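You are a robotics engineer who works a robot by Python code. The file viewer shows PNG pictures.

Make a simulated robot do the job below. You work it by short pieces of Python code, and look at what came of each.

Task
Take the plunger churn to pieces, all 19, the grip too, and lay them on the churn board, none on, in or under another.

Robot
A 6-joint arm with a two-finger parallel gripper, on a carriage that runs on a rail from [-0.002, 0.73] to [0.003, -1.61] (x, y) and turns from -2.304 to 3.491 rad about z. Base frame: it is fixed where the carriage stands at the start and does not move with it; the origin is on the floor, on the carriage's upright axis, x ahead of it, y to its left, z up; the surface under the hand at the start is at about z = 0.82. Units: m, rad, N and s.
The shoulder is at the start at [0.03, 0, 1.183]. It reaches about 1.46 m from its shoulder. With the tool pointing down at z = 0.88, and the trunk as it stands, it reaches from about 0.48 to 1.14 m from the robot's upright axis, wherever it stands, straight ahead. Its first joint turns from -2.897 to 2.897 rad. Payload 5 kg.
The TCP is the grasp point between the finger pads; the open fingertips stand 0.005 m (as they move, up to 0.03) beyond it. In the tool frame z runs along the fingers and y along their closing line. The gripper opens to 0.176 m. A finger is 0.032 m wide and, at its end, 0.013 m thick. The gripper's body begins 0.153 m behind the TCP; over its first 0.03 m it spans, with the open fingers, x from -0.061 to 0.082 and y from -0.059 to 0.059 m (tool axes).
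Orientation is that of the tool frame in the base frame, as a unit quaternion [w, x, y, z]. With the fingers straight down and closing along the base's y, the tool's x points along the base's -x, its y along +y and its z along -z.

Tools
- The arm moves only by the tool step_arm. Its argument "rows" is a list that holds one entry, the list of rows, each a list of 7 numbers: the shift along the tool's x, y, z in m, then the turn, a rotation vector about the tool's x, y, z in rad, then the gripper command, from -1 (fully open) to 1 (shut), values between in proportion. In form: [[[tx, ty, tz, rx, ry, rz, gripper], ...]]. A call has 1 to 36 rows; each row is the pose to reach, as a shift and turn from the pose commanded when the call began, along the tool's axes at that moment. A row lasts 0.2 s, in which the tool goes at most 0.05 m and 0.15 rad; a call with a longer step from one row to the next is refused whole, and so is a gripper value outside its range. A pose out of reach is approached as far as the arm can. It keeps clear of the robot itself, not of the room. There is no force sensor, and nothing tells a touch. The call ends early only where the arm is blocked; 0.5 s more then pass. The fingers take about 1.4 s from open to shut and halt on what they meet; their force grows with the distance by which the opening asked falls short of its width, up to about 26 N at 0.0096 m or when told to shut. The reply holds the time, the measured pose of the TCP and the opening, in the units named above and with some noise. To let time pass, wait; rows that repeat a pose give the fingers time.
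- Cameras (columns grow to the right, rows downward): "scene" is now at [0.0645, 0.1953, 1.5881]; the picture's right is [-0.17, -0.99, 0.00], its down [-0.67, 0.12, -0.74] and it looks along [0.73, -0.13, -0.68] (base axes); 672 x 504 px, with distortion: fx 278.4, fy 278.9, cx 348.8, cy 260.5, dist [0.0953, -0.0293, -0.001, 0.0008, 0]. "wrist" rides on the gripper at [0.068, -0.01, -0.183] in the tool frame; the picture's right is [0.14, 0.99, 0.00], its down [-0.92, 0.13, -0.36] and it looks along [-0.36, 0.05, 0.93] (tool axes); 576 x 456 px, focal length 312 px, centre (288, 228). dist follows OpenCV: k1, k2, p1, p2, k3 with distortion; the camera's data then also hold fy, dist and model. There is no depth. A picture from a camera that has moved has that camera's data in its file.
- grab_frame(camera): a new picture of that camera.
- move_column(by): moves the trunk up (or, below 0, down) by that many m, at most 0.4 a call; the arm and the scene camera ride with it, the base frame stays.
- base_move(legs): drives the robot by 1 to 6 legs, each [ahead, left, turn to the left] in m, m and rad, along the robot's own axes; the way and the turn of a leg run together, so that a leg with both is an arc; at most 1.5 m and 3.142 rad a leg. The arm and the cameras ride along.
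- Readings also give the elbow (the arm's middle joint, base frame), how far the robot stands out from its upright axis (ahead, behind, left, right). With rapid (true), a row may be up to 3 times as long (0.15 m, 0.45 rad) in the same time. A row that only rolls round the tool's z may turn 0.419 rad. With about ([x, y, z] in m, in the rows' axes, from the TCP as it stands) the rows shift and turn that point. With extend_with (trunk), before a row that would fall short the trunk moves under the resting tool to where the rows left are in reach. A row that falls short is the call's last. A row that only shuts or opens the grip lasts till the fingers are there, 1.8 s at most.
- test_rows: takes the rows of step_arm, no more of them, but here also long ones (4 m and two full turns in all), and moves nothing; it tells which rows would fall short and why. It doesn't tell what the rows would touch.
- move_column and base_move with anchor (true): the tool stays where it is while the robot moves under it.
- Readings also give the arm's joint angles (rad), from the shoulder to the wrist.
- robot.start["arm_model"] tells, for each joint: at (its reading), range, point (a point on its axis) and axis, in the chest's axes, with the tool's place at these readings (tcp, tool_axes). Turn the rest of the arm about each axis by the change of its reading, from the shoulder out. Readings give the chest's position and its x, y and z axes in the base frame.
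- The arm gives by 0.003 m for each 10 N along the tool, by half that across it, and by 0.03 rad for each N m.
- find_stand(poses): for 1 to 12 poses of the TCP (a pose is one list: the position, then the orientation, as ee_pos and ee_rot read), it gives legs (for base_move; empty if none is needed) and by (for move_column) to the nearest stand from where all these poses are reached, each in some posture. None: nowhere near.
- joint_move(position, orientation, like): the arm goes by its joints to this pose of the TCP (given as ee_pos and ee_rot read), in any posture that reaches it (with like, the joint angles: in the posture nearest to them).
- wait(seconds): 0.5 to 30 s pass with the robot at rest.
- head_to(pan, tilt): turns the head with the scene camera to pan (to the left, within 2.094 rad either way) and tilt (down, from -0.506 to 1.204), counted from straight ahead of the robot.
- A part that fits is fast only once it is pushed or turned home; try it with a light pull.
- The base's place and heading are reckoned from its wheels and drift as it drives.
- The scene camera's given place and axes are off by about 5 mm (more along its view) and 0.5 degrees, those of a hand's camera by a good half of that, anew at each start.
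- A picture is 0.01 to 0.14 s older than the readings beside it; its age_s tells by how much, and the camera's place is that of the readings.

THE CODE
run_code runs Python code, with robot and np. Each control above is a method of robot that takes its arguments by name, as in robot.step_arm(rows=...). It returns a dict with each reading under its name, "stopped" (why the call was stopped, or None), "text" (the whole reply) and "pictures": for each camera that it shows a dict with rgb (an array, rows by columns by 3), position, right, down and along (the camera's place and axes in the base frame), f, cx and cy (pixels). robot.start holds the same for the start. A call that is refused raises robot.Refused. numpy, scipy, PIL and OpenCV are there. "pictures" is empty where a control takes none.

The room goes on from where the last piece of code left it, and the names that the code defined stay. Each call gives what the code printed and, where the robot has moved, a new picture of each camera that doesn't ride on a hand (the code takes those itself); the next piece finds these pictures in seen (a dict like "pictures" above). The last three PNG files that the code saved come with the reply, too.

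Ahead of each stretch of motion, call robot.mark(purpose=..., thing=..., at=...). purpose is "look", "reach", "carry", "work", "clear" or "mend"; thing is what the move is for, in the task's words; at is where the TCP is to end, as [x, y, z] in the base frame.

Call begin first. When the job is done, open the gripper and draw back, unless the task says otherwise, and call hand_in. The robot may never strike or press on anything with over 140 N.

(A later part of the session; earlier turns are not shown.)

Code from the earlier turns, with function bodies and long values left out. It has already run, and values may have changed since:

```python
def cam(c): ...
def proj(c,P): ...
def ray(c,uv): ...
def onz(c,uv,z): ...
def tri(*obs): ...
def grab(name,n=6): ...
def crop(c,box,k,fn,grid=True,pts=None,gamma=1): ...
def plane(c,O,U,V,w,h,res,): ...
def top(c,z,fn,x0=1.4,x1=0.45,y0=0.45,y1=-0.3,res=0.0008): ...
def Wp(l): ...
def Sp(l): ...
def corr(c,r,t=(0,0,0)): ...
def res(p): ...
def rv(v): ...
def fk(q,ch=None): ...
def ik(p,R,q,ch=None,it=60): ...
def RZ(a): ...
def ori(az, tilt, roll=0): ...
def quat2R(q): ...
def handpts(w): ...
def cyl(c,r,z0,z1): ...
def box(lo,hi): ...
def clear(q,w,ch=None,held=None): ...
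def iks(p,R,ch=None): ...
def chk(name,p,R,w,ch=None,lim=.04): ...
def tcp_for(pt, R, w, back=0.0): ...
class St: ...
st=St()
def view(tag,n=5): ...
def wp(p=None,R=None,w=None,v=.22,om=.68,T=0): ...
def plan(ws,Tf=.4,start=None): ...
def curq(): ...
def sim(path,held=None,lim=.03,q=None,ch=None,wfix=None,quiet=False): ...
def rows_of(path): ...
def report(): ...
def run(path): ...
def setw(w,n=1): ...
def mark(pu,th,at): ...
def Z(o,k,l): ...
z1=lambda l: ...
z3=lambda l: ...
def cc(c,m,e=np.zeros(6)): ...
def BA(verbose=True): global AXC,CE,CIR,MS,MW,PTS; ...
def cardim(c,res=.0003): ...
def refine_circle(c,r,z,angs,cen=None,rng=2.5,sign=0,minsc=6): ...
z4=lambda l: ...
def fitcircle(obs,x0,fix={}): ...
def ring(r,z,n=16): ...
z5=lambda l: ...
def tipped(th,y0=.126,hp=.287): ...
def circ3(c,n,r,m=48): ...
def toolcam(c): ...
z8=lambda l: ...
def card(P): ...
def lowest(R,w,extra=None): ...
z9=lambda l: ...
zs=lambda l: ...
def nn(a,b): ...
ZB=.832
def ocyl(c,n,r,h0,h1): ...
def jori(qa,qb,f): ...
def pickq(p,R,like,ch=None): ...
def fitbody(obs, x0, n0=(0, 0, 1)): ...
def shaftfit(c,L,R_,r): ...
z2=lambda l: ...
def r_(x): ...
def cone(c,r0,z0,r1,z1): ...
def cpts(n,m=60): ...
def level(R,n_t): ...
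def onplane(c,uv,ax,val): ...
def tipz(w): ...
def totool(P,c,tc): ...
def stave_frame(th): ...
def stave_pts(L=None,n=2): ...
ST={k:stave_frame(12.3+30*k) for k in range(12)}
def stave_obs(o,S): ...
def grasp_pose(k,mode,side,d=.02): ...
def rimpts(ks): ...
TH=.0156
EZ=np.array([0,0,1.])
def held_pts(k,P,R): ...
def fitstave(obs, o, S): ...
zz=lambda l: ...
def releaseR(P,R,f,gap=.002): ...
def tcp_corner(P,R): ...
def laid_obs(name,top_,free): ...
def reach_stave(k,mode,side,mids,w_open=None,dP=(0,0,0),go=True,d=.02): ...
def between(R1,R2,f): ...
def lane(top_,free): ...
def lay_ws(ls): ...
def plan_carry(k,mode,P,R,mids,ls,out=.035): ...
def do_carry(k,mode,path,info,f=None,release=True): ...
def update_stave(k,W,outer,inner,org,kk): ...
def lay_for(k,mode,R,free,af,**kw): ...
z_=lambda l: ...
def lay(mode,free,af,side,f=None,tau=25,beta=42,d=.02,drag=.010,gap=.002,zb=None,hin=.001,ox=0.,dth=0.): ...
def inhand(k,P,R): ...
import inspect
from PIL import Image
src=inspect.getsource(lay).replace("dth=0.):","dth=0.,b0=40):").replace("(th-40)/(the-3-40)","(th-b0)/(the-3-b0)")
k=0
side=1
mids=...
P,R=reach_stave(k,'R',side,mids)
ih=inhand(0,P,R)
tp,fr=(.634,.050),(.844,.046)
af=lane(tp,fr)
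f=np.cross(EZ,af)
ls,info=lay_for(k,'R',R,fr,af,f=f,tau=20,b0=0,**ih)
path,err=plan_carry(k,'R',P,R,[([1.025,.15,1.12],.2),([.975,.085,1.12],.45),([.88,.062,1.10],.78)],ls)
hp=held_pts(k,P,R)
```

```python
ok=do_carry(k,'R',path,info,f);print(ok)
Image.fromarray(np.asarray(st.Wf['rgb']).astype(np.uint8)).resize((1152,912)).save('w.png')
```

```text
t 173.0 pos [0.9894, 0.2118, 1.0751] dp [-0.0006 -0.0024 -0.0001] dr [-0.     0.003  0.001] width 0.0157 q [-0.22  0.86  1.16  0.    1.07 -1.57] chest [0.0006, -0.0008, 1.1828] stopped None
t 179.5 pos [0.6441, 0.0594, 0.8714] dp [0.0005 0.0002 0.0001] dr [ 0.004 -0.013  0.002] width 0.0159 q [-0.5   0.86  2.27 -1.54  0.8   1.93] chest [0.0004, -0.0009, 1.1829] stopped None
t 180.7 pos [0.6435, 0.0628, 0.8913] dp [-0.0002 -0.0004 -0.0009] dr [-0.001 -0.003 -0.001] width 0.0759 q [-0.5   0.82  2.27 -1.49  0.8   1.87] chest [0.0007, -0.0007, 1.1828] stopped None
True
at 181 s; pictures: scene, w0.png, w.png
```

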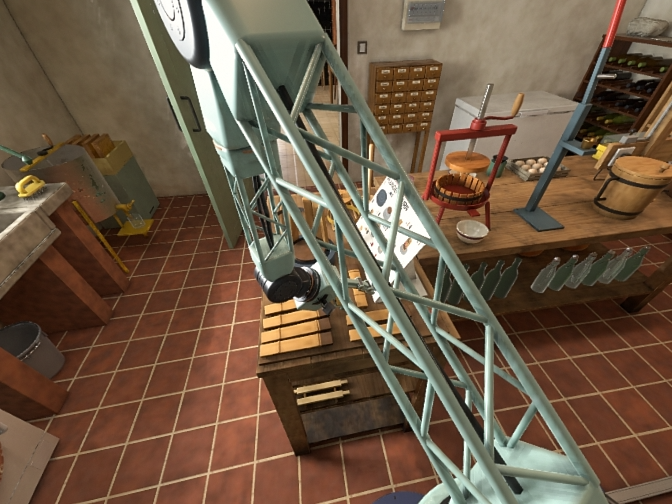

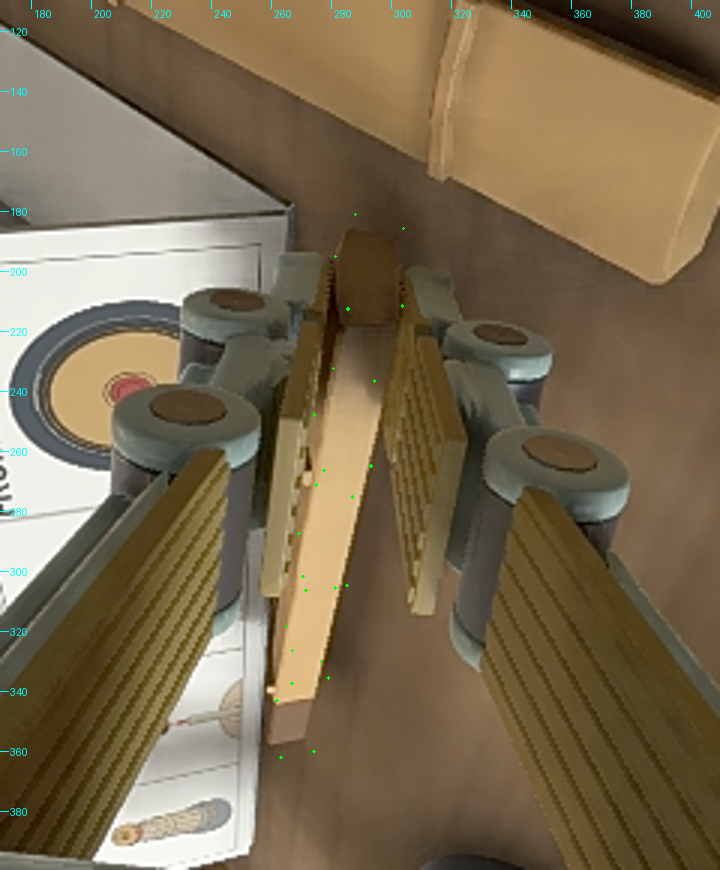

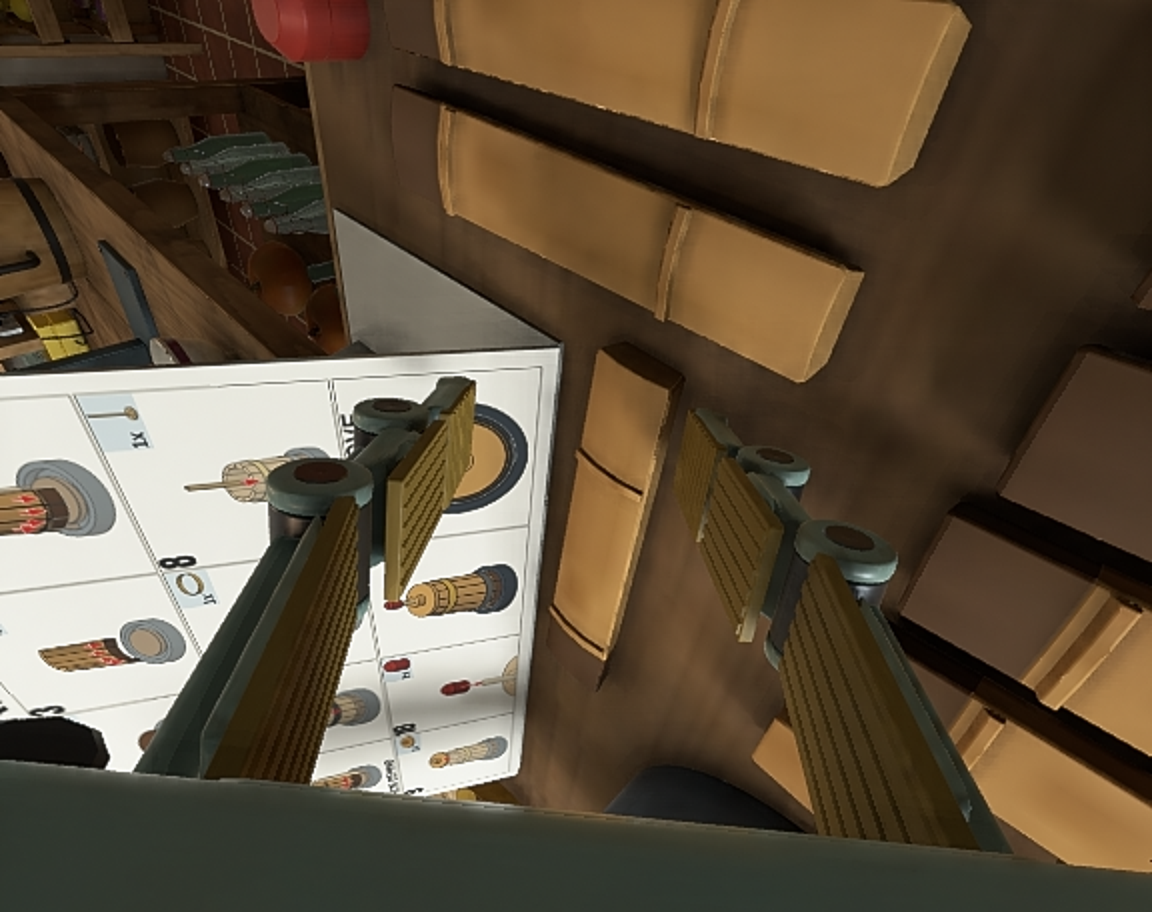

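```python
c=cc(st.Wf,MW)
print(onz(c,np.array([(597,352),(672,393),(548,643),(598,690),(802,381),(850,268)])/2-.25,ZB+.0118).round(4))
crop(st.Wf,(250,150,370,370),4.5,'w.png',gamma=.55)
for k,tp,fr in [(1,(.842,.343),(1.052,.343)),(10,(.63,.105),(.84,.101))]:
  mode='T' if k==1 else 'R'
  for side in (1,-1):
    P,R=grasp_pose(k,mode,side);print('k',k,'side',side);chk('g',P,R,.05 if k==1 else .036,lim=.015)
    af=lane(tp,fr)
    ls,info=lay_for(k,mode,R,fr,af,f=np.cross(EZ,af),tau=20,b0=0,**inhand(k,P,R))
    print(ls[0][0].round(3),ls[-1][0].round(3))
    chk('l0',ls[0][0],ls[0][1],.037 if k==1 else TH,lim=.02);chk('l1',ls[-1][0],ls[-1][1],.046 if k==1 else TH,lim=.02)
print(curq())
```

```text
[[0.637  0.0258 0.8438]
 [0.6358 0.0628 0.8438]
 [0.8415 0.0208 0.8438]
 [0.841  0.0622 0.8438]
 [0.6081 0.1051 0.8438]
 [0.5725 0.1058 0.8438]]
k 1 side 1
g [[-0.25, 0.86, 1.17, 0.03, 1.07, 2.64]] {'s1:fing': 0.008, 's11:fing': 0.006}
lay side -1 end gap 0.0007
[0.997 0.343 1.042] [0.85  0.343 0.871]
l0 [[-0.38, 0.83, 1.36, -0.22, 0.64, -2.61]] {}
l1 [[-0.45, 0.86, 1.79, -0.69, 0.24, -2.04], [-0.45, 0.86, 1.79, 2.45, -0.24, 1.11]] {'table:fing': 0.006, 'foot:fing': 0.012}
k 1 side -1
g [[-0.25, 0.86, 1.17, 0.03, 1.07, -0.51]] {'s1:fing': 0.008, 's11:fing': 0.006}
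lay side 1 end gap 0.0007
[0.997 0.343 1.042] [0.85  0.343 0.871]
l0 [[-0.38, 0.83, 1.36, -0.22, 0.64, 0.54]] {}
l1 [[-0.45, 0.86, 1.79, -0.69, 0.24, 1.11], [-0.45, 0.86, 1.79, 2.45, -0.24, -2.04]] {'table:fing': 0.006, 'foot:fing': 0.012}
k 10 side 1
g [[-0.18, 0.82, 1.24, -0.05, 1.05, -0.53]] {'s9:fing': 0.009, 's10:fing': 0.01, 's11:fing': 0.009}
lay side 1 end gap 0.0046
[0.793 0.113 1.041] [0.641 0.114 0.871]
l0 [[-0.26, 0.54, 2.01, 2.41, -0.38, -2.23], [-0.26, 0.54, 2.01, -0.73, 0.38, 0.91]] {}
l1 [[-0.58, 0.86, 2.21, -1.39, 0.81, 1.84], [-0.58, 0.86, 2.21, 1.75, -0.81, -1.3]] {'table:fing': 0.002, 'L4:fing': 0.02, 'L8:fing': 0.014}
k 10 side -1
g [[-0.18, 0.82, 1.24, -0.05, 1.05, 2.61]] {'s9:fing': 0.009, 's10:fing': 0.01, 's11:fing': 0.009}
lay side -1 end gap 0.0046
[0.793 0.113 1.041] [0.641 0.114 0.871]
l0 [[-0.26, 0.54, 2.01, -0.73, 0.38, -2.23], [-0.26, 0.54, 2.01, 2.41, -0.38, 0.91]] {}
l1 [[-0.58, 0.86, 2.21, -1.39, 0.81, -1.3], [-0.58, 0.86, 2.21, 1.75, -0.81, 1.84]] {'table:fing': 0.002, 'L4:fing': 0.02, 'L8:fing': 0.014}
[-0.499  0.824  2.267 -1.492  0.801  1.868]
at 181 s; pictures: w.png
```

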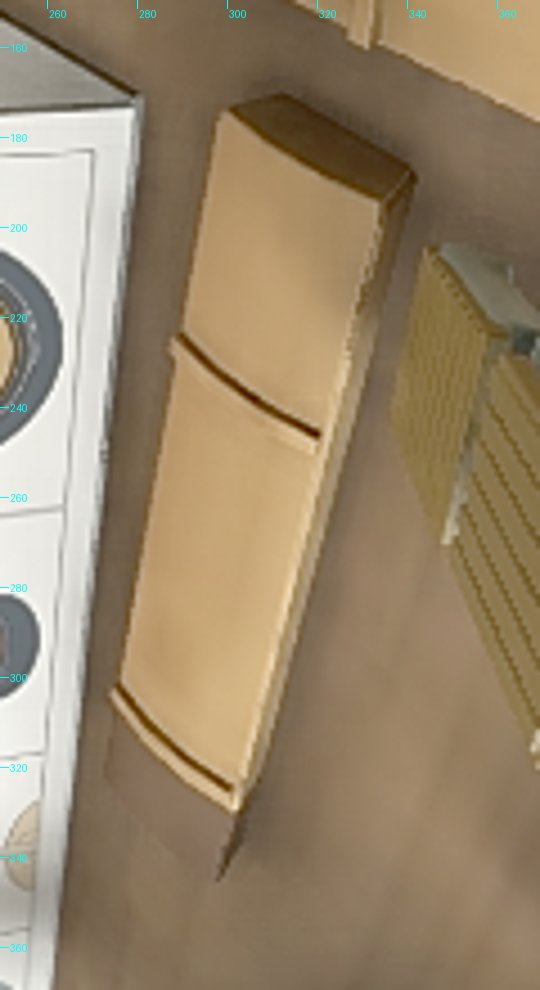

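```python
laid_obs('L0',(.636,.0443),(.845,.0415))
k=1;side=-1;S_=ST[k][1];dP=-S_[:,0]*.004-S_[:,1]*.001
P,R=grasp_pose(k,'T',side)
mids=[wp(st.p+[0,.008,.04],v=.15),wp([.735,.13,1.05],between(st.R,R,.5),w=.06),wp([.85,.2,1.13],between(st.R,R,.85),w=.052),wp([.945,.24,1.14],between(st.R,R,.98))]
P,R=reach_stave(k,'T',side,mids,w_open=.052,dP=dP,go=False)
```

```text
rows 18 err 0.0000 maxdq [0.04 0.07 0.14 0.24 0.1  0.35] qend [-0.25  0.85  1.19  0.03  1.06 -0.51] min|q6| 0.58 minq4 1.16 {'table:fing': (0.008, 0), 's1:fing': (0.01, 15), 's11:fing': (0.003, 17), 'L0:fing': (0.009, 0)}
at 181 s; pictures: none, as the robot has not moved
```

```python
P,R=reach_stave(k,'T',side,mids,w_open=.052,dP=dP)
```

```text
rows 18 err 0.0000 maxdq [0.04 0.07 0.14 0.24 0.1  0.35] qend [-0.25  0.85  1.19  0.03  1.06 -0.51] min|q6| 0.58 minq4 1.16 {'table:fing': (0.008, 0), 's1:fing': (0.01, 15), 's11:fing': (0.003, 17), 'L0:fing': (0.009, 0)}
t 184.7 pos [0.9734, 0.244, 1.0775] dp [ 0.0003 -0.      0.001 ] dr [ 0.001 -0.001 -0.001] width 0.0518 q [-0.24  0.85  1.19  0.03  1.06 -0.51] chest [0.0005, -0.0008, 1.1828] stopped None
at 185 s; pictures: scene, w.png
```

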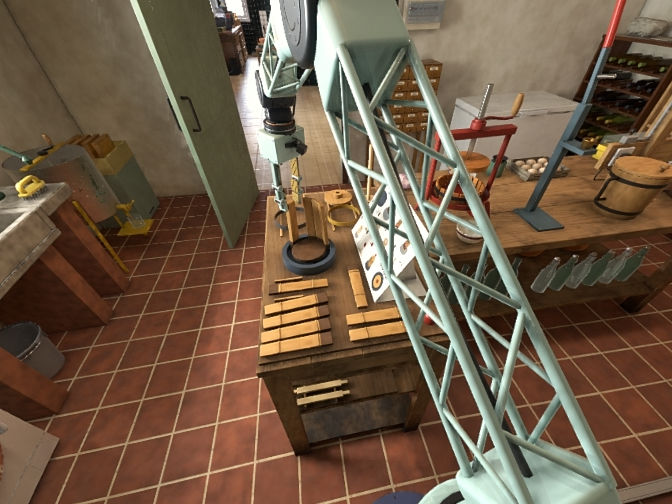

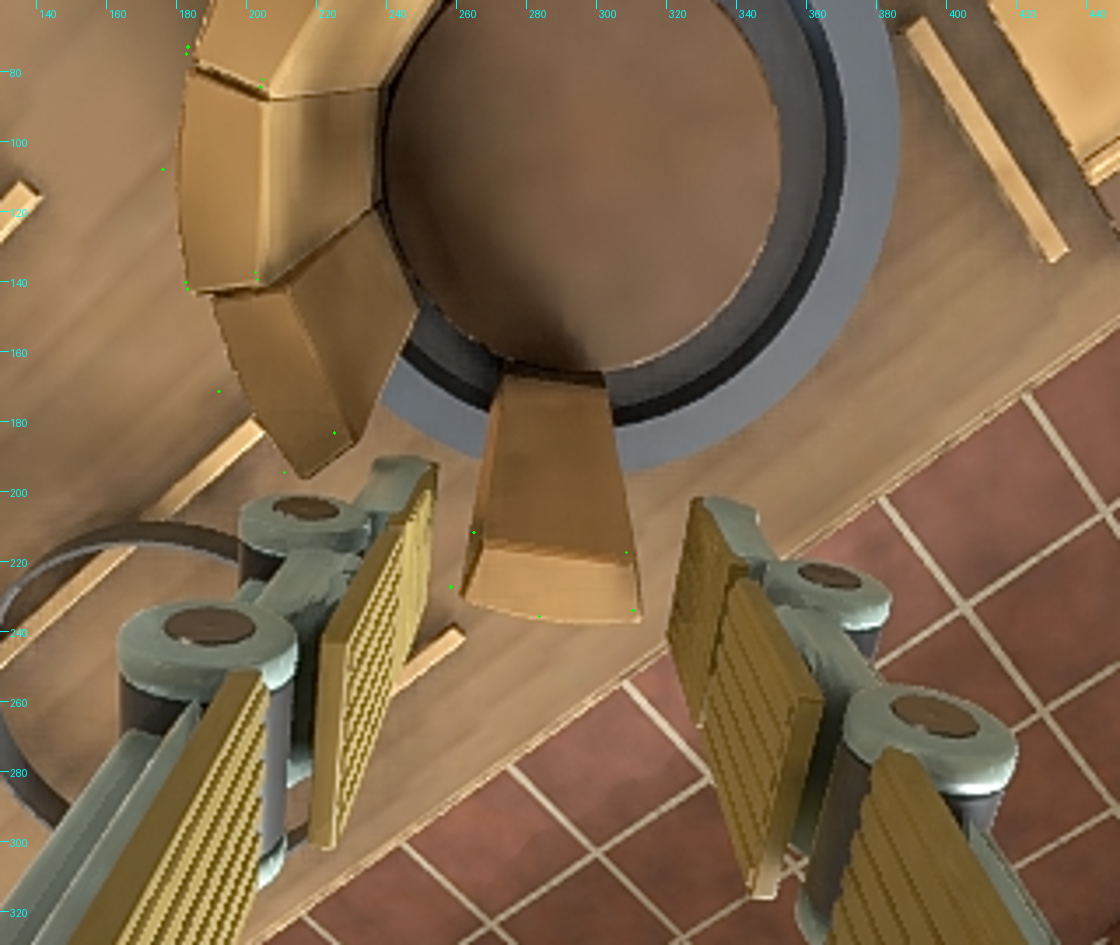

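```python
update_stave(1,st.W,[(462,597),(641,621)],[(486,541),(630,563)],(130,60),3.5)
update_stave(11,st.W,[(213,297),(304,478)],[(288,292),(356,443)],(130,60),3.5)
update_stave(10,st.W,[(194,66),(191,293)],[(268,101),(268,285)],(130,60),3.5)
ih=inhand(1,P,R);print(ih)
o,S=ST[1];dy=(R.T@(o-P))[1];print('dy',dy);ST[1]=(o-R[:,1]*dy,S)
tp,fr=(.842,.342),(1.052,.342);af=lane(tp,fr);f=np.cross(EZ,af)
ls,info=lay_for(1,'T',R,fr,af,f=f,zb=ZB+.0005,tau=19,**ih)
print(ls[0][0].round(3),ls[-1][0].round(3),info['o'].round(3))
path,err=plan_carry(1,'T',P,R,[([.99,.305,1.115],.5),([.998,.338,1.09],.9)],ls,out=.01)
hp=held_pts(k,P,R)
for p,r,_ in path[:10]: print(p.round(3),(hp[-5:]@r.T+p).mean(0).round(3))
```

```text
shift out/across 0.0004 -0.0003 [[0.0121, 0.0172, 0.0], [0.0123, -0.0182, -0.0], [0.0, 0.0139, -0.0], [0.0007, -0.0141, -0.0]]
shift out/across -0.0027 -0.0013 [[0.0093, 0.0167, 0.001], [0.0094, -0.0184, -0.0006], [-0.0032, 0.0126, 0.0005], [-0.0024, -0.0161, -0.0008]]
shift out/across 0.0 -0.0006 [[0.0123, 0.0174, 0.0016], [0.0121, -0.0185, -0.0003], [0.0002, 0.0138, 0.0008], [-0.001, -0.0153, -0.0009]]
{'ox': -0.005268098328742775, 'dth': -0.09665084437702552}
dy -0.0006979026372381335
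lay side 1 end gap 0.0009
[0.997 0.342 1.042] [0.847 0.342 0.87 ] [0.842 0.342 0.833]
rows 11 err 0.0000 maxdq [0.02 0.01 0.03 0.06 0.07 0.18] qend [-0.38  0.83  1.35 -0.2   0.67  0.52] min|q6| 0.67 minq4 1.13 {'table:held': (0.004, 10), 'foot:held': (-0.016, 0), 's11:fing': (0.007, 0), 'bl0:held': (0.011, 10)}
rows 11 err 0.0000 maxdq [0.01 0.02 0.08 0.06 0.06 0.07] qend [-0.45  0.86  1.78 -0.62  0.25  1.03] min|q6| 0.25 minq4 1.35 {'table:fing': (0.005, 10)}
[0.973 0.244 1.08 ] [0.983 0.252 0.86 ]
[0.973 0.244 1.093] [0.983 0.252 0.873]
[0.975 0.246 1.112] [0.985 0.254 0.892]
[0.981 0.258 1.119] [0.995 0.267 0.9  ]
[0.985 0.275 1.118] [1.009 0.286 0.899]
[0.988 0.293 1.116] [1.023 0.304 0.899]
[0.991 0.309 1.111] [1.037 0.319 0.896]
[0.994 0.323 1.101] [1.051 0.33  0.889]
[0.997 0.335 1.088] [1.063 0.339 0.878]
[0.997 0.341 1.065] [1.069 0.342 0.856]
at 185 s; pictures: none, as the robot has not moved
```

```python
ok=do_carry(k,'T',path,info,f);print(ok)
```

```text
t 185.8 pos [0.9734, 0.2441, 1.0771] dp [0.0003 0.0001 0.0006] dr [0.002 0.001 0.001] width 0.0381 q [-0.24  0.85  1.19  0.03  1.06 -0.51] chest [0.0006, -0.0008, 1.1828] stopped None
t 190.6 pos [0.8469, 0.3417, 0.869] dp [ 0.0001 -0.0003 -0.0006] dr [-0.002 -0.    -0.002] width 0.0381 q [-0.45  0.86  1.78 -0.62  0.25  1.04] chest [0.0006, -0.0008, 1.1828] stopped None
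t 191.2 pos [0.8469, 0.3417, 0.869] dp [ 0.0001 -0.0003 -0.0006] dr [-0.002 -0.    -0.002] width 0.0455 q [-0.45  0.86  1.78 -0.62  0.25  1.04] chest [0.0006, -0.0008, 1.1828] stopped None
True
at 191 s; pictures: scene, w0.png, w.png
```

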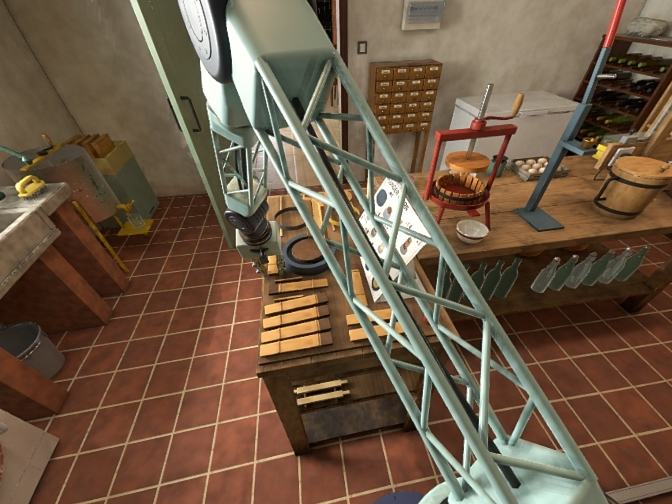

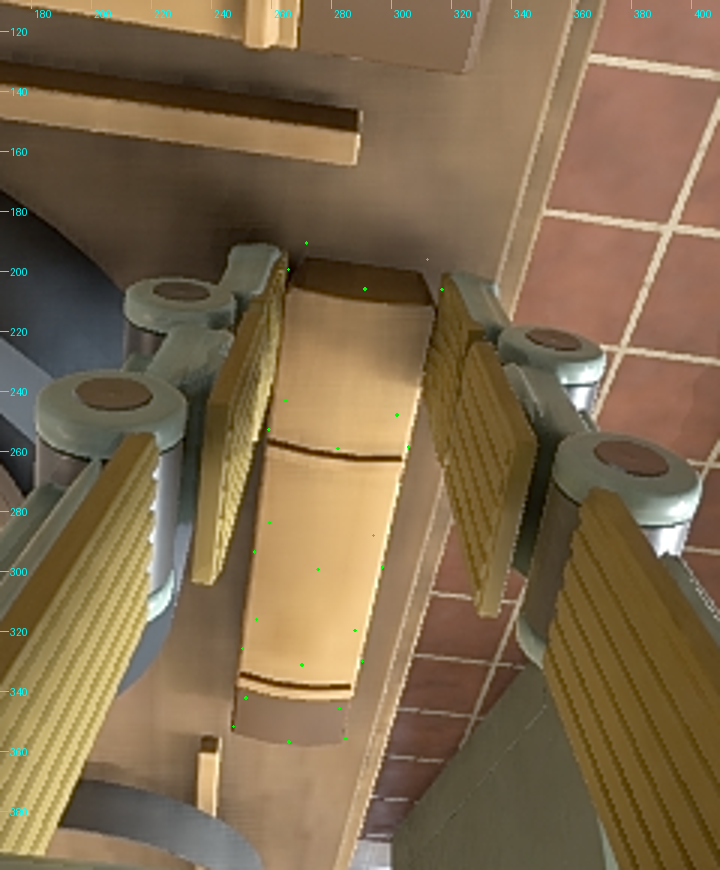

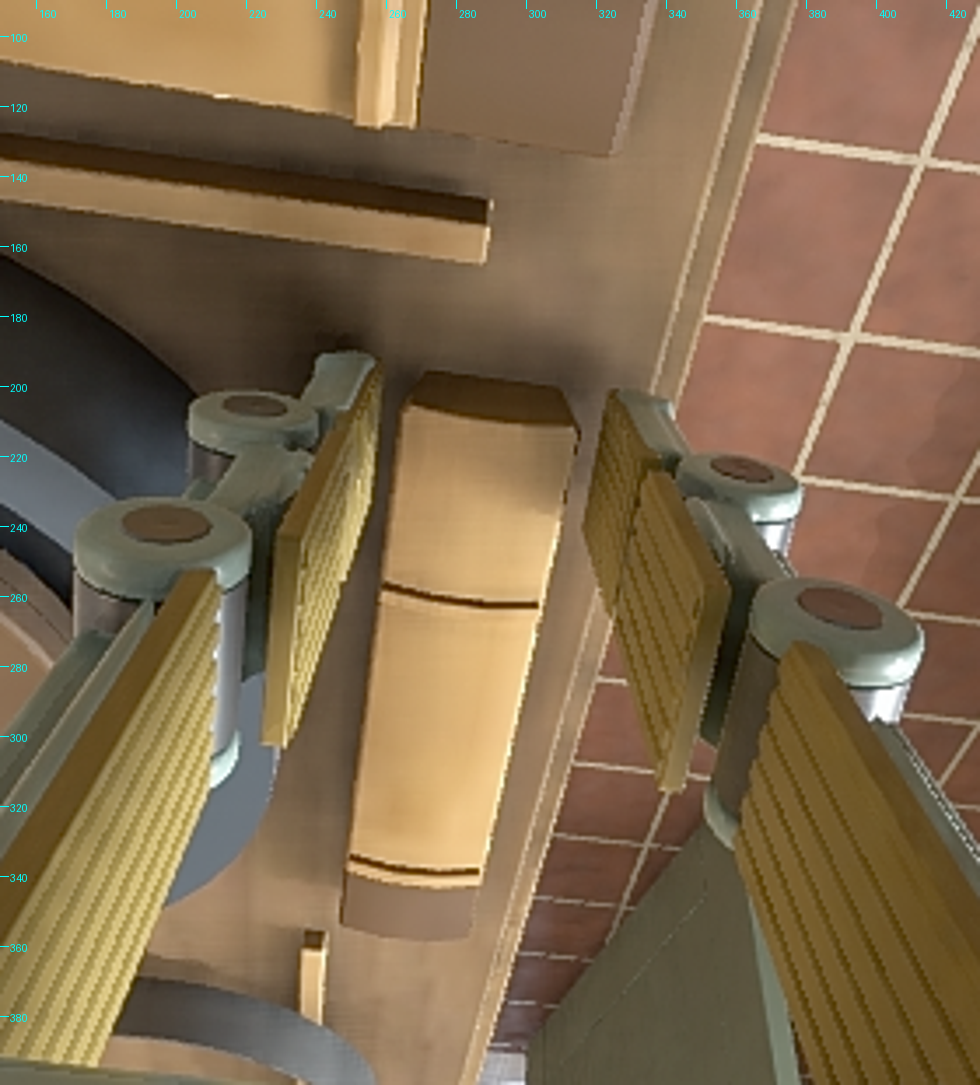

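```python
laid_obs('L1',(.844,.342),(1.054,.342))
k=10;side=1
P,R=grasp_pose(k,'R',side)
mids=[wp(st.p+[-.008,0,.04],v=.15),wp([.865,.29,1.05],between(st.R,R,.45),w=.04),wp([.91,.22,1.13],between(st.R,R,.8),w=.036),wp([.955,.165,1.142],between(st.R,R,.98))]
ws=list(mids)+[wp(P+[0,0,.001]-R[:,2]*.055,R,w=.036),wp(P+[0,0,.001],v=.09)]
s=sim(plan(ws,Tf=.5),lim=.02)
if s['err']<1e-3 and min(v[0] for v in s['worst'].values())>.003:
    P,R=reach_stave(k,'R',side,mids)
```

```text
rows 16 err 0.0000 maxdq [0.04 0.04 0.09 0.15 0.11 0.24] qend [-0.18  0.83  1.24 -0.05  1.05 -0.53] min|q6| 0.25 minq4 1.21 {'table:fing': (0.01, 0), 'foot:fing': (0.013, 0), 's9:fing': (0.009, 15), 's10:fing': (0.01, 13), 's11:fing': (0.006, 15), 'L1:fing': (0.006, 0)}
rows 16 err 0.0000 maxdq [0.04 0.04 0.09 0.15 0.11 0.24] qend [-0.18  0.83  1.24 -0.05  1.05 -0.53] min|q6| 0.25 minq4 1.21 {'table:fing': (0.01, 0), 's9:fing': (0.009, 15), 's10:fing': (0.01, 13), 's11:fing': (0.006, 15), 'L1:fing': (0.006, 0)}
t 194.9 pos [0.97, 0.1541, 1.0741] dp [-0.0007  0.0013 -0.0011] dr [ 0.    -0.001  0.001] width 0.0373 q [-0.18  0.83  1.24 -0.05  1.05 -0.53] chest [0.0005, -0.0008, 1.1828] stopped None
at 195 s; pictures: scene, w.png
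```

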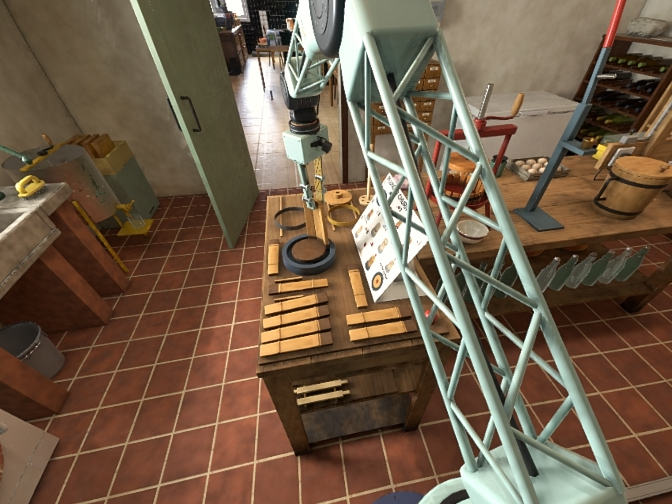

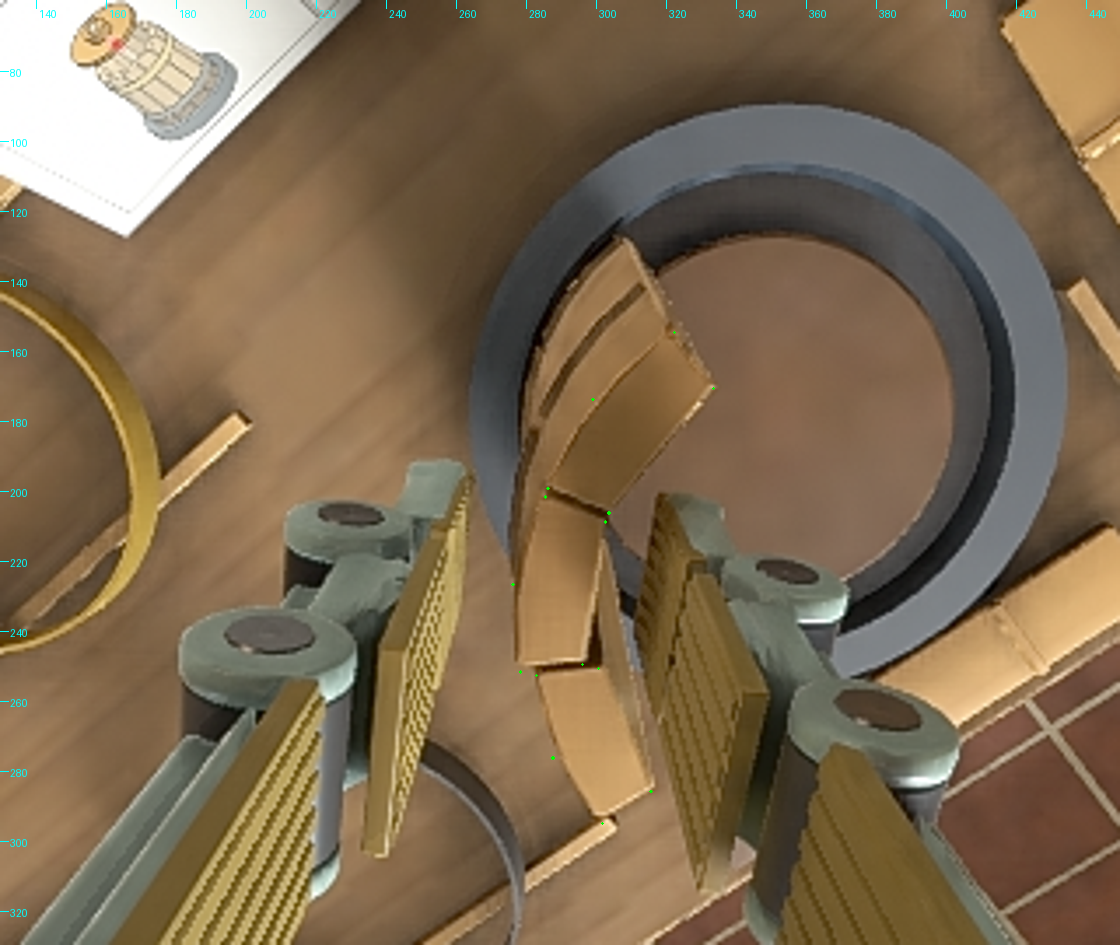

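```python
update_stave(10,st.W,[(546,493),(521,664)],[(605,518),(584,659)],(130,60),3.5)
ih=inhand(10,P,R);print(ih)
tp,fr=(.626,.105),(.836,.103);af=lane(tp,fr);f=np.cross(EZ,af)
ls,info=lay_for(k,'R',R,fr,af,f=f,tau=20,b0=0,**ih)
print(ls[0][0].round(3),ls[-1][0].round(3))
path,err=plan_carry(k,'R',P,R,[([.97,.078,1.12],.2),([.90,.068,1.115],.5),([.83,.095,1.095],.85)],ls)
hp=held_pts(k,P,R)
for p,r,_ in path[:16]: print(p.round(3),(hp[-5:]@r.T+p).mean(0).round(3))
rel=releaseR(*ls[-1],f);s=sim(rel,q=[q for q in iks(*ls[-1][:2]) if q[4]>0][0],lim=.02)
```

```text
shift out/across 0.0009 0.0004 [[0.0127, 0.0182, 0.0], [0.0129, -0.0172, 0.0], [0.0011, 0.0149, -0.0], [0.0007, -0.0144, -0.0]]
{'ox': 0.0003412352948702023, 'dth': 0.10330040361956627}
lay side 1 end gap 0.0044
[0.789 0.114 1.041] [0.637 0.115 0.871]
rows 12 err 0.0000 maxdq [0.04 0.07 0.17 0.17 0.14 0.31] qend [-0.26  0.53  2.02 -0.73  0.39  0.9 ] min|q6| 0.39 minq4 1.16 {'table:held': (0.006, 11), 'foot:held': (-0.015, 0), 's9:fing': (-0.001, 1), 's9:held': (-0.001, 1), 's11:fing': (-0.002, 0), 's11:held': (-0.002, 1), 'L0:held': (0.01, 11)}
rows 11 err 0.0000 maxdq [0.06 0.05 0.04 0.14 0.06 0.17] qend [-0.58  0.86  2.22 -1.41  0.81  1.85] min|q6| 0.39 minq4 2.02 {'table:fing': (0.002, 10)}
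[0.971 0.153 1.078] [0.978 0.144 0.86 ]
[0.971 0.153 1.093] [0.978 0.144 0.874]
[0.974 0.149 1.111] [0.981 0.14  0.893]
[0.986 0.134 1.118] [0.994 0.125 0.899]
[0.983 0.105 1.12 ] [0.997 0.095 0.901]
[0.958 0.079 1.119] [0.984 0.068 0.902]
[0.921 0.071 1.116] [0.959 0.057 0.901]
[0.885 0.074 1.11 ] [0.934 0.055 0.898]
[0.851 0.087 1.101] [0.911 0.062 0.892]
[0.819 0.1   1.086] [0.887 0.069 0.881]
[0.794 0.112 1.066] [0.867 0.076 0.863]
[0.788 0.115 1.048] [0.862 0.078 0.845]
[0.773 0.122 1.035] [0.847 0.077 0.834]
[0.748 0.132 1.023] [0.821 0.075 0.825]
[0.724 0.141 1.007] [0.797 0.071 0.813]
[0.703 0.147 0.988] [0.775 0.064 0.799]
rows 5 err 0.0000 maxdq [0.   0.01 0.   0.01 0.   0.02] qend [-0.59  0.83  2.22 -1.37  0.81  1.81] min|q6| 0.81 minq4 2.22 {'table:fing': (0.002, 4), 'L4:fing': (0.013, 4), 'L8:fing': (0.007, 4)}
at 195 s; pictures: none, as the robot has not moved
```

```python
ok=do_carry(k,'R',path,info,f);print(ok)
Image.fromarray(np.asarray(255*(st.Wf['rgb']/255.)**.7).astype(np.uint8)).resize((1152,912)).save('w.png')
```

```text
t 195.6 pos [0.9699, 0.1541, 1.074] dp [-0.0008  0.0013 -0.0012] dr [ 0.    -0.001  0.001] width 0.0156 q [-0.18  0.83  1.24 -0.05  1.05 -0.53] chest [0.0006, -0.0008, 1.1828] stopped None
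t 200.7 pos [0.6364, 0.115, 0.8718] dp [-0.0005  0.0004  0.0006] dr [ 0.    -0.018  0.005] width 0.0159 q [-0.59  0.87  2.23 -1.44  0.81  1.89] chest [0.0005, -0.0009, 1.1828] stopped None
t 201.9 pos [0.6356, 0.1183, 0.8916] dp [-0.0013 -0.0003 -0.0006] dr [ 0.004 -0.     0.005] width 0.0757 q [-0.59  0.83  2.22 -1.38  0.81  1.81] chest [0.0007, -0.0007, 1.1828] stopped None
True
at 202 s; pictures: scene, w0.png, w.png
```

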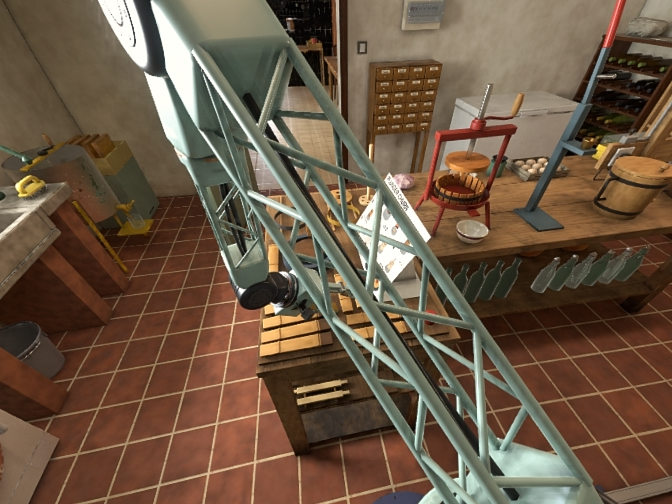

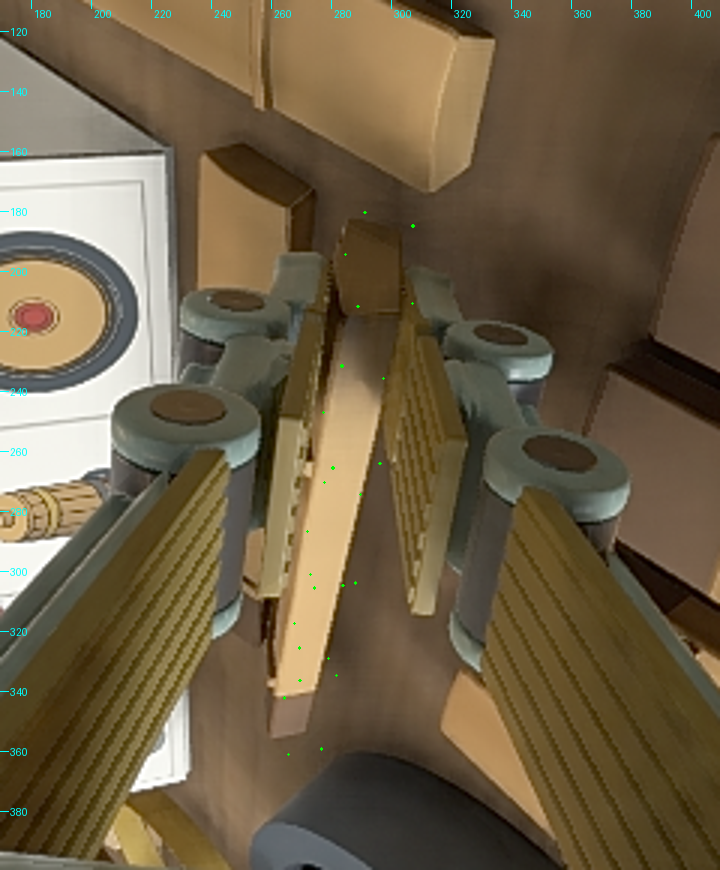

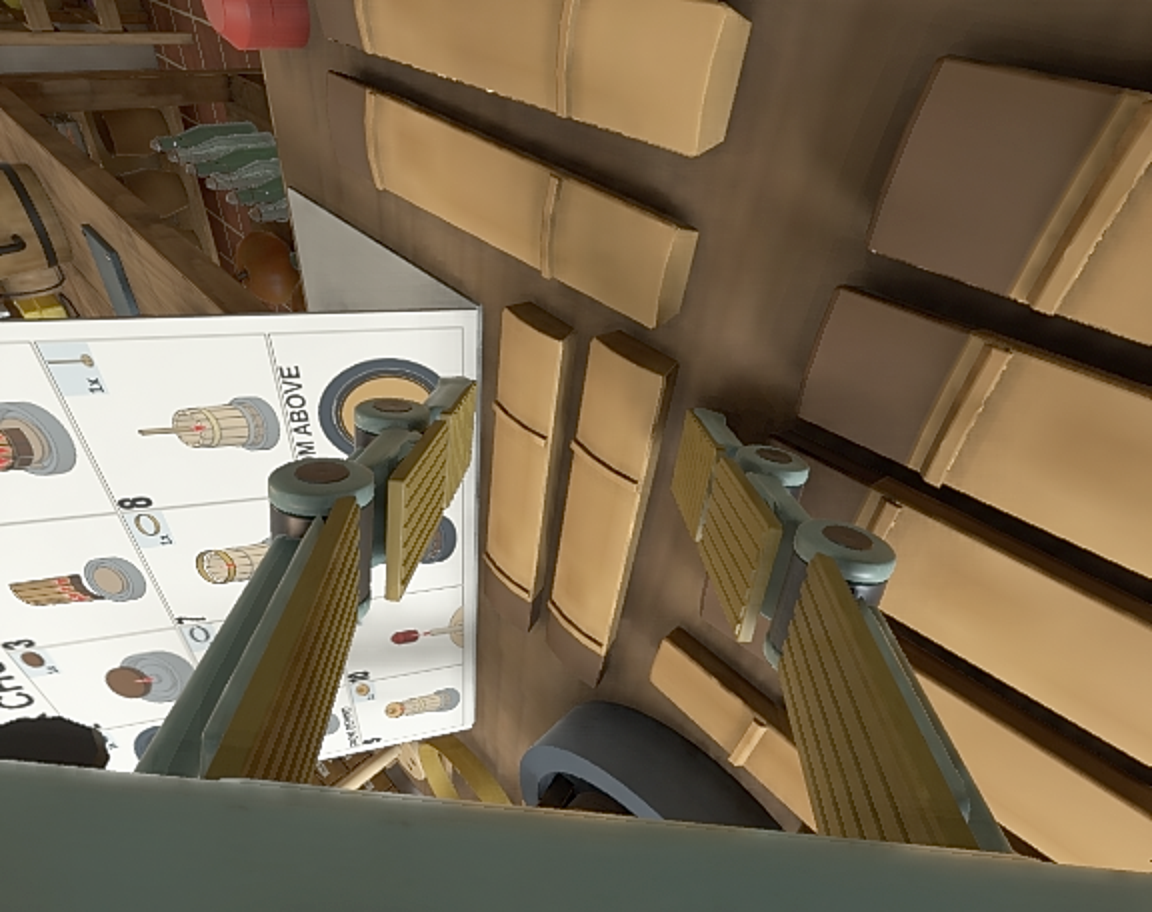

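```python
c=cc(st.Wf,MW)
print(onz(c,np.array([(590,341),(665,378),(547,640),(597,686)])/2-.25,ZB+.0118).round(4))
laid_obs('L10',(.629,.0995),(.838,.099))
k=9;side=-1;S_=ST[k][1];dP=-S_[:,0]*.004+S_[:,1]*.002
P,R=grasp_pose(k,'T',side);chk('g',P+dP,R,.05,lim=.02)
tp,fr=(.868,.048),(1.078,.047);af=lane(tp,fr);f=np.cross(EZ,af)
for tau in (14,16,18):
    ls,info=lay_for(k,'T',R,fr,af,f=f,zb=ZB+.0005,tau=tau,drag=.004,**inhand(k,P+dP,R))
    print(ls[0][0].round(3),ls[-1][0].round(3))
    s=sim(plan(lay_ws(ls)[1:],Tf=.3,start=(ls[0][0]+[0,0,.025],ls[0][1],0.)),q=[q for q in iks(ls[0][0]+[0,0,.025],ls[0][1]) if q[4]>0][0],wfix=.046,lim=.02)
mids=[wp(st.p+[0,.004,.04],v=.15),wp([.725,.125,1.05],between(st.R,R,.5),w=.06),wp([.83,.13,1.13],between(st.R,R,.85),w=.051),wp([.915,.135,1.14],between(st.R,R,.98))]
P,R=reach_stave(k,'T',side,mids,w_open=.051,dP=dP,go=False)
```

```text
[[0.6269 0.0773 0.8438]
 [0.6241 0.1143 0.8438]
 [0.832  0.0779 0.8438]
 [0.8306 0.1191 0.8438]]
g [[-0.17, 0.78, 1.33, -0.06, 1.03, 1.56]] {'s9:fing': 0.009, 's11:fing': 0.005}
lay side 1 end gap 0.0009
[1.036 0.047 1.047] [0.875 0.048 0.871]
rows 13 err 0.0000 maxdq [0.   0.03 0.09 0.01 0.06 0.01] qend [-0.06  0.83  1.83 -0.07  0.24  0.14] min|q6| 0.24 minq4 1.31 {'card:fing': (0.011, 12), 'table:fing': (0.006, 12), 'foot:fing': (0.011, 11), 'L0:fing': (0.019, 12)}
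lay side 1 end gap 0.0009
[1.028 0.047 1.045] [0.874 0.048 0.87 ]
rows 13 err 0.0000 maxdq [0.   0.02 0.08 0.01 0.06 0.01] qend [-0.07  0.82  1.86 -0.11  0.18  0.17] min|q6| 0.18 minq4 1.37 {'card:fing': (0.011, 12), 'table:fing': (0.006, 12), 'foot:fing': (0.011, 11), 'L0:fing': (0.019, 12)}
lay side 1 end gap 0.0009
[1.021 0.047 1.043] [0.874 0.048 0.87 ]
rows 13 err 0.0000 maxdq [0.   0.02 0.08 0.03 0.06 0.03] qend [-0.07  0.82  1.89 -0.18  0.12  0.25] min|q6| 0.12 minq4 1.43 {'card:fing': (0.011, 12), 'table:fing': (0.005, 12), 'foot:fing': (0.011, 11), 'L0:fing': (0.018, 12)}
rows 20 err 0.0000 maxdq [0.04 0.05 0.1  0.13 0.04 0.06] qend [-0.17  0.78  1.33 -0.06  1.03  1.56] min|q6| 0.81 minq4 1.30 {'table:fing': (0.008, 0), 's9:fing': (0.009, 18), 's11:fing': (0.005, 19), 'L8:fing': (0.007, 0), 'L10:fing': (0.009, 0)}
at 202 s; pictures: none, as the robot has not moved
```

```python
laid_obs('L10',(.626,.097),(.835,.0985))
P,R=reach_stave(k,'T',side,mids,w_open=.051,dP=dP)
```

```text
rows 20 err 0.0000 maxdq [0.04 0.05 0.1  0.13 0.04 0.06] qend [-0.17  0.78  1.33 -0.06  1.03  1.56] min|q6| 0.81 minq4 1.30 {'table:fing': (0.008, 0), 's9:fing': (0.009, 18), 's11:fing': (0.005, 19), 'L8:fing': (0.007, 0), 'L10:fing': (0.011, 0)}
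t 206.3 pos [0.9377, 0.1376, 1.0758] dp [-0.0005  0.     -0.0007] dr [-0.002  0.001  0.001] width 0.052 q [-0.17  0.78  1.32 -0.07  1.03  1.56] chest [0.0005, -0.0008, 1.1828] stopped None
at 206 s; pictures: scene, w.png
```

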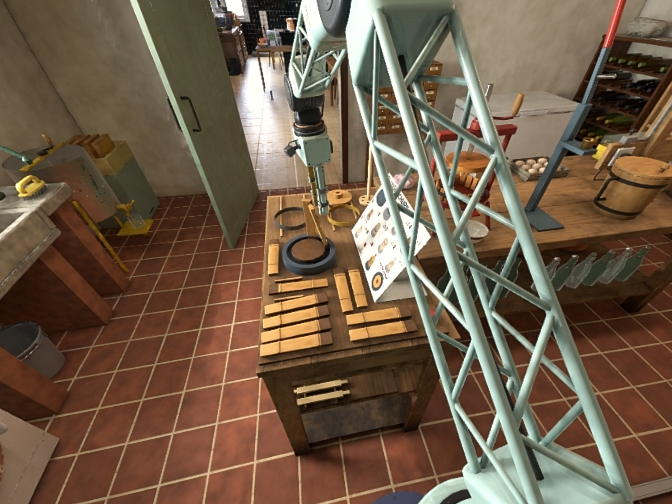

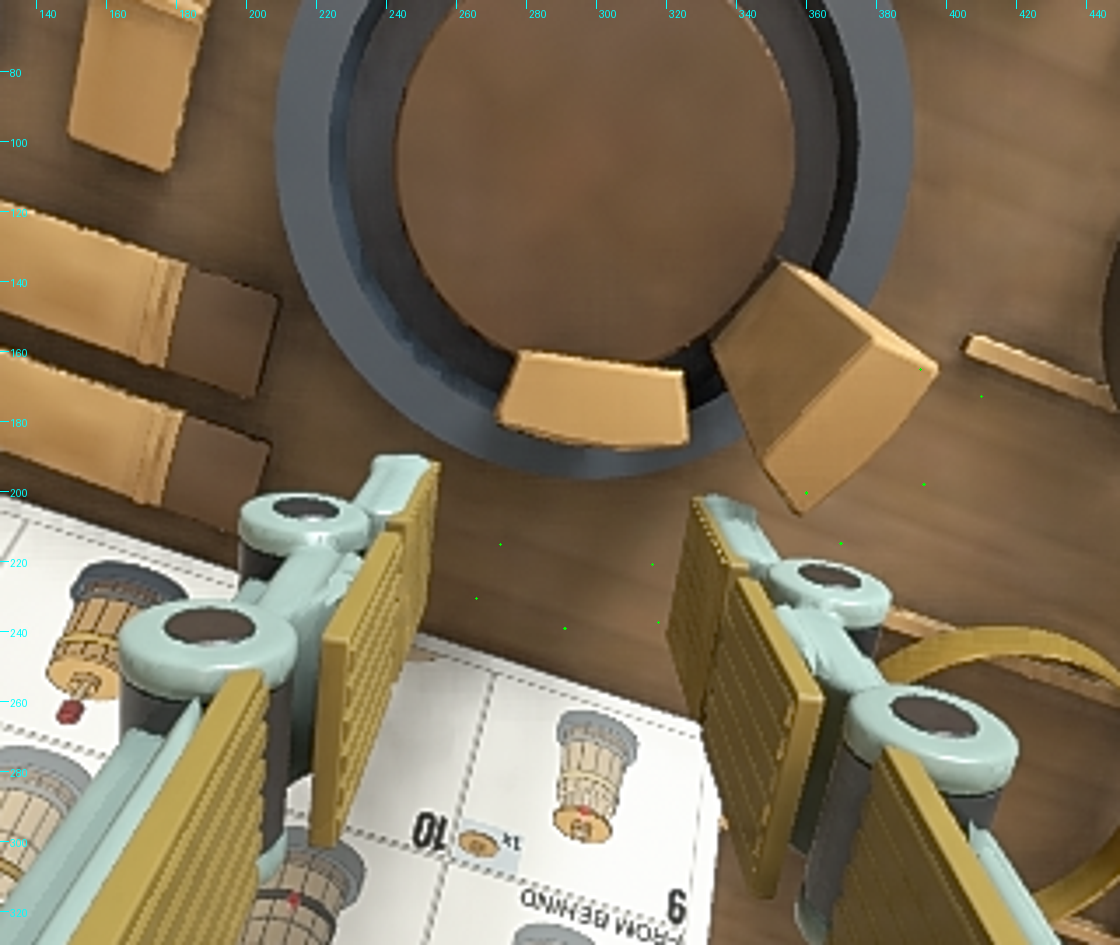

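```python
W=st.W;tc=toolcam(W)
def rimQ(px,z):
    px=np.array(Z((130,60),3.5,px));out=[]
    for p in px:
        c0=np.array(tc['position']);d=np.array(ray(tc,p[None])).reshape(-1,3)[-1]
        c0=W['R']@c0+W['p'];d=W['R']@d;out.append(c0+d*(z-c0[2])/d[2])
    return np.array(out)
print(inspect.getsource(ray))
for k,px in ((9,[(496,419),(689,442),(519,351),(684,371)]),(11,[(936,369),(801,514),(874,337),(761,464)])):
    for z in (1.058,1.062,1.066):
        Q=rimQ(px,z);o,S=ST[k]
        print(k,z,Q.round(4).tolist(),'wo %.4f wi %.4f'%(np.linalg.norm(Q[0]-Q[1]),np.linalg.norm(Q[2]-Q[3])),((Q-o)@S)[:,:2].round(4).tolist())
Sx=grab('scene',6)
crop(Sx,(270,185,360,285),10,'s.png',gamma=.8,pts=proj(cc(Sx,MS),np.r_[rimQ([(496,419),(689,442),(519,351),(684,371)],1.063),rimQ([(936,369),(801,514),(874,337),(761,464)],1.065)]))
```

```text
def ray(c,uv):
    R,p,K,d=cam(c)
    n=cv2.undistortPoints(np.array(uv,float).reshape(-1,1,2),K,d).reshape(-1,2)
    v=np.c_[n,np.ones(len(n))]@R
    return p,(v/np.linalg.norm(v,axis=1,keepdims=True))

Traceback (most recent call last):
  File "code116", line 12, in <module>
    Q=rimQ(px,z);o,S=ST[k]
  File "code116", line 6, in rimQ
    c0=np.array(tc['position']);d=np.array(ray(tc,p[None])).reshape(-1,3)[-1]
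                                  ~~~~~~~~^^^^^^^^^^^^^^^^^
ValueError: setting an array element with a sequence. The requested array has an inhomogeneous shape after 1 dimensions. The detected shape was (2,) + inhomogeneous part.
at 206 s; pictures: none, as the robot has not moved
```

```python
def rimQ(px,z,W=None):
    W=st.W if W is None else W
    c0,d=ray(toolcam(W),np.array(Z((130,60),3.5,px)));c0=W['R']@np.ravel(c0)+W['p'];d=d@W['R'].T
    return c0+d*((z-c0[2])/d[:,2])[:,None]
PX={9:[(496,419),(689,442),(519,351),(684,371)],11:[(936,369),(801,514),(874,337),(761,464)]}
for k,px in PX.items():
    for z in (1.058,1.062,1.066):
        Q=rimQ(px,z);o,S=ST[k]
        print(k,z,Q[:,:2].round(4).tolist(),'wo %.4f wi %.4f'%(np.linalg.norm(Q[0]-Q[1]),np.linalg.norm(Q[2]-Q[3])),((Q-o)@S)[:,:2].round(4).tolist())
Sx=grab('scene',6)
crop(Sx,(270,185,360,285),10,'s.png',gamma=.8,pts=proj(cc(Sx,MS),np.r_[rimQ(PX[9],1.063),rimQ(PX[11],1.065)]))
```

```text
9 1.058 [[0.9167, 0.1616], [0.9527, 0.1701], [0.9165, 0.1752], [0.9465, 0.1823]] wo 0.0370 wi 0.0309 [[-0.0221, 0.0179], [-0.0228, -0.0191], [-0.0355, 0.0152], [-0.036, -0.0156]]
9 1.062 [[0.9165, 0.1627], [0.9519, 0.171], [0.9164, 0.176], [0.9458, 0.183]] wo 0.0363 wi 0.0302 [[-0.023, 0.0178], [-0.0236, -0.0185], [-0.0361, 0.0152], [-0.0366, -0.0151]]
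9 1.066 [[0.9164, 0.1638], [0.951, 0.172], [0.9162, 0.1769], [0.9451, 0.1837]] wo 0.0356 wi 0.0296 [[-0.0239, 0.0177], [-0.0245, -0.0178], [-0.0367, 0.0151], [-0.0373, -0.0145]]
11 1.058 [[0.9902, 0.1989], [0.9791, 0.1643], [0.9768, 0.2002], [0.9674, 0.1709]] wo 0.0363 wi 0.0307 [[0.0057, -0.0167], [0.0056, 0.0196], [-0.0075, -0.0139], [-0.0075, 0.0169]]
11 1.062 [[0.9886, 0.1992], [0.9777, 0.1653], [0.9754, 0.2005], [0.9663, 0.1718]] wo 0.0356 wi 0.0301 [[0.0043, -0.0165], [0.0042, 0.0191], [-0.0086, -0.0137], [-0.0086, 0.0164]]
11 1.066 [[0.987, 0.1996], [0.9763, 0.1664], [0.9741, 0.2009], [0.9652, 0.1727]] wo 0.0349 wi 0.0295 [[0.003, -0.0164], [0.0029, 0.0185], [-0.0097, -0.0136], [-0.0097, 0.0159]]
at 206 s; pictures: s.png
```

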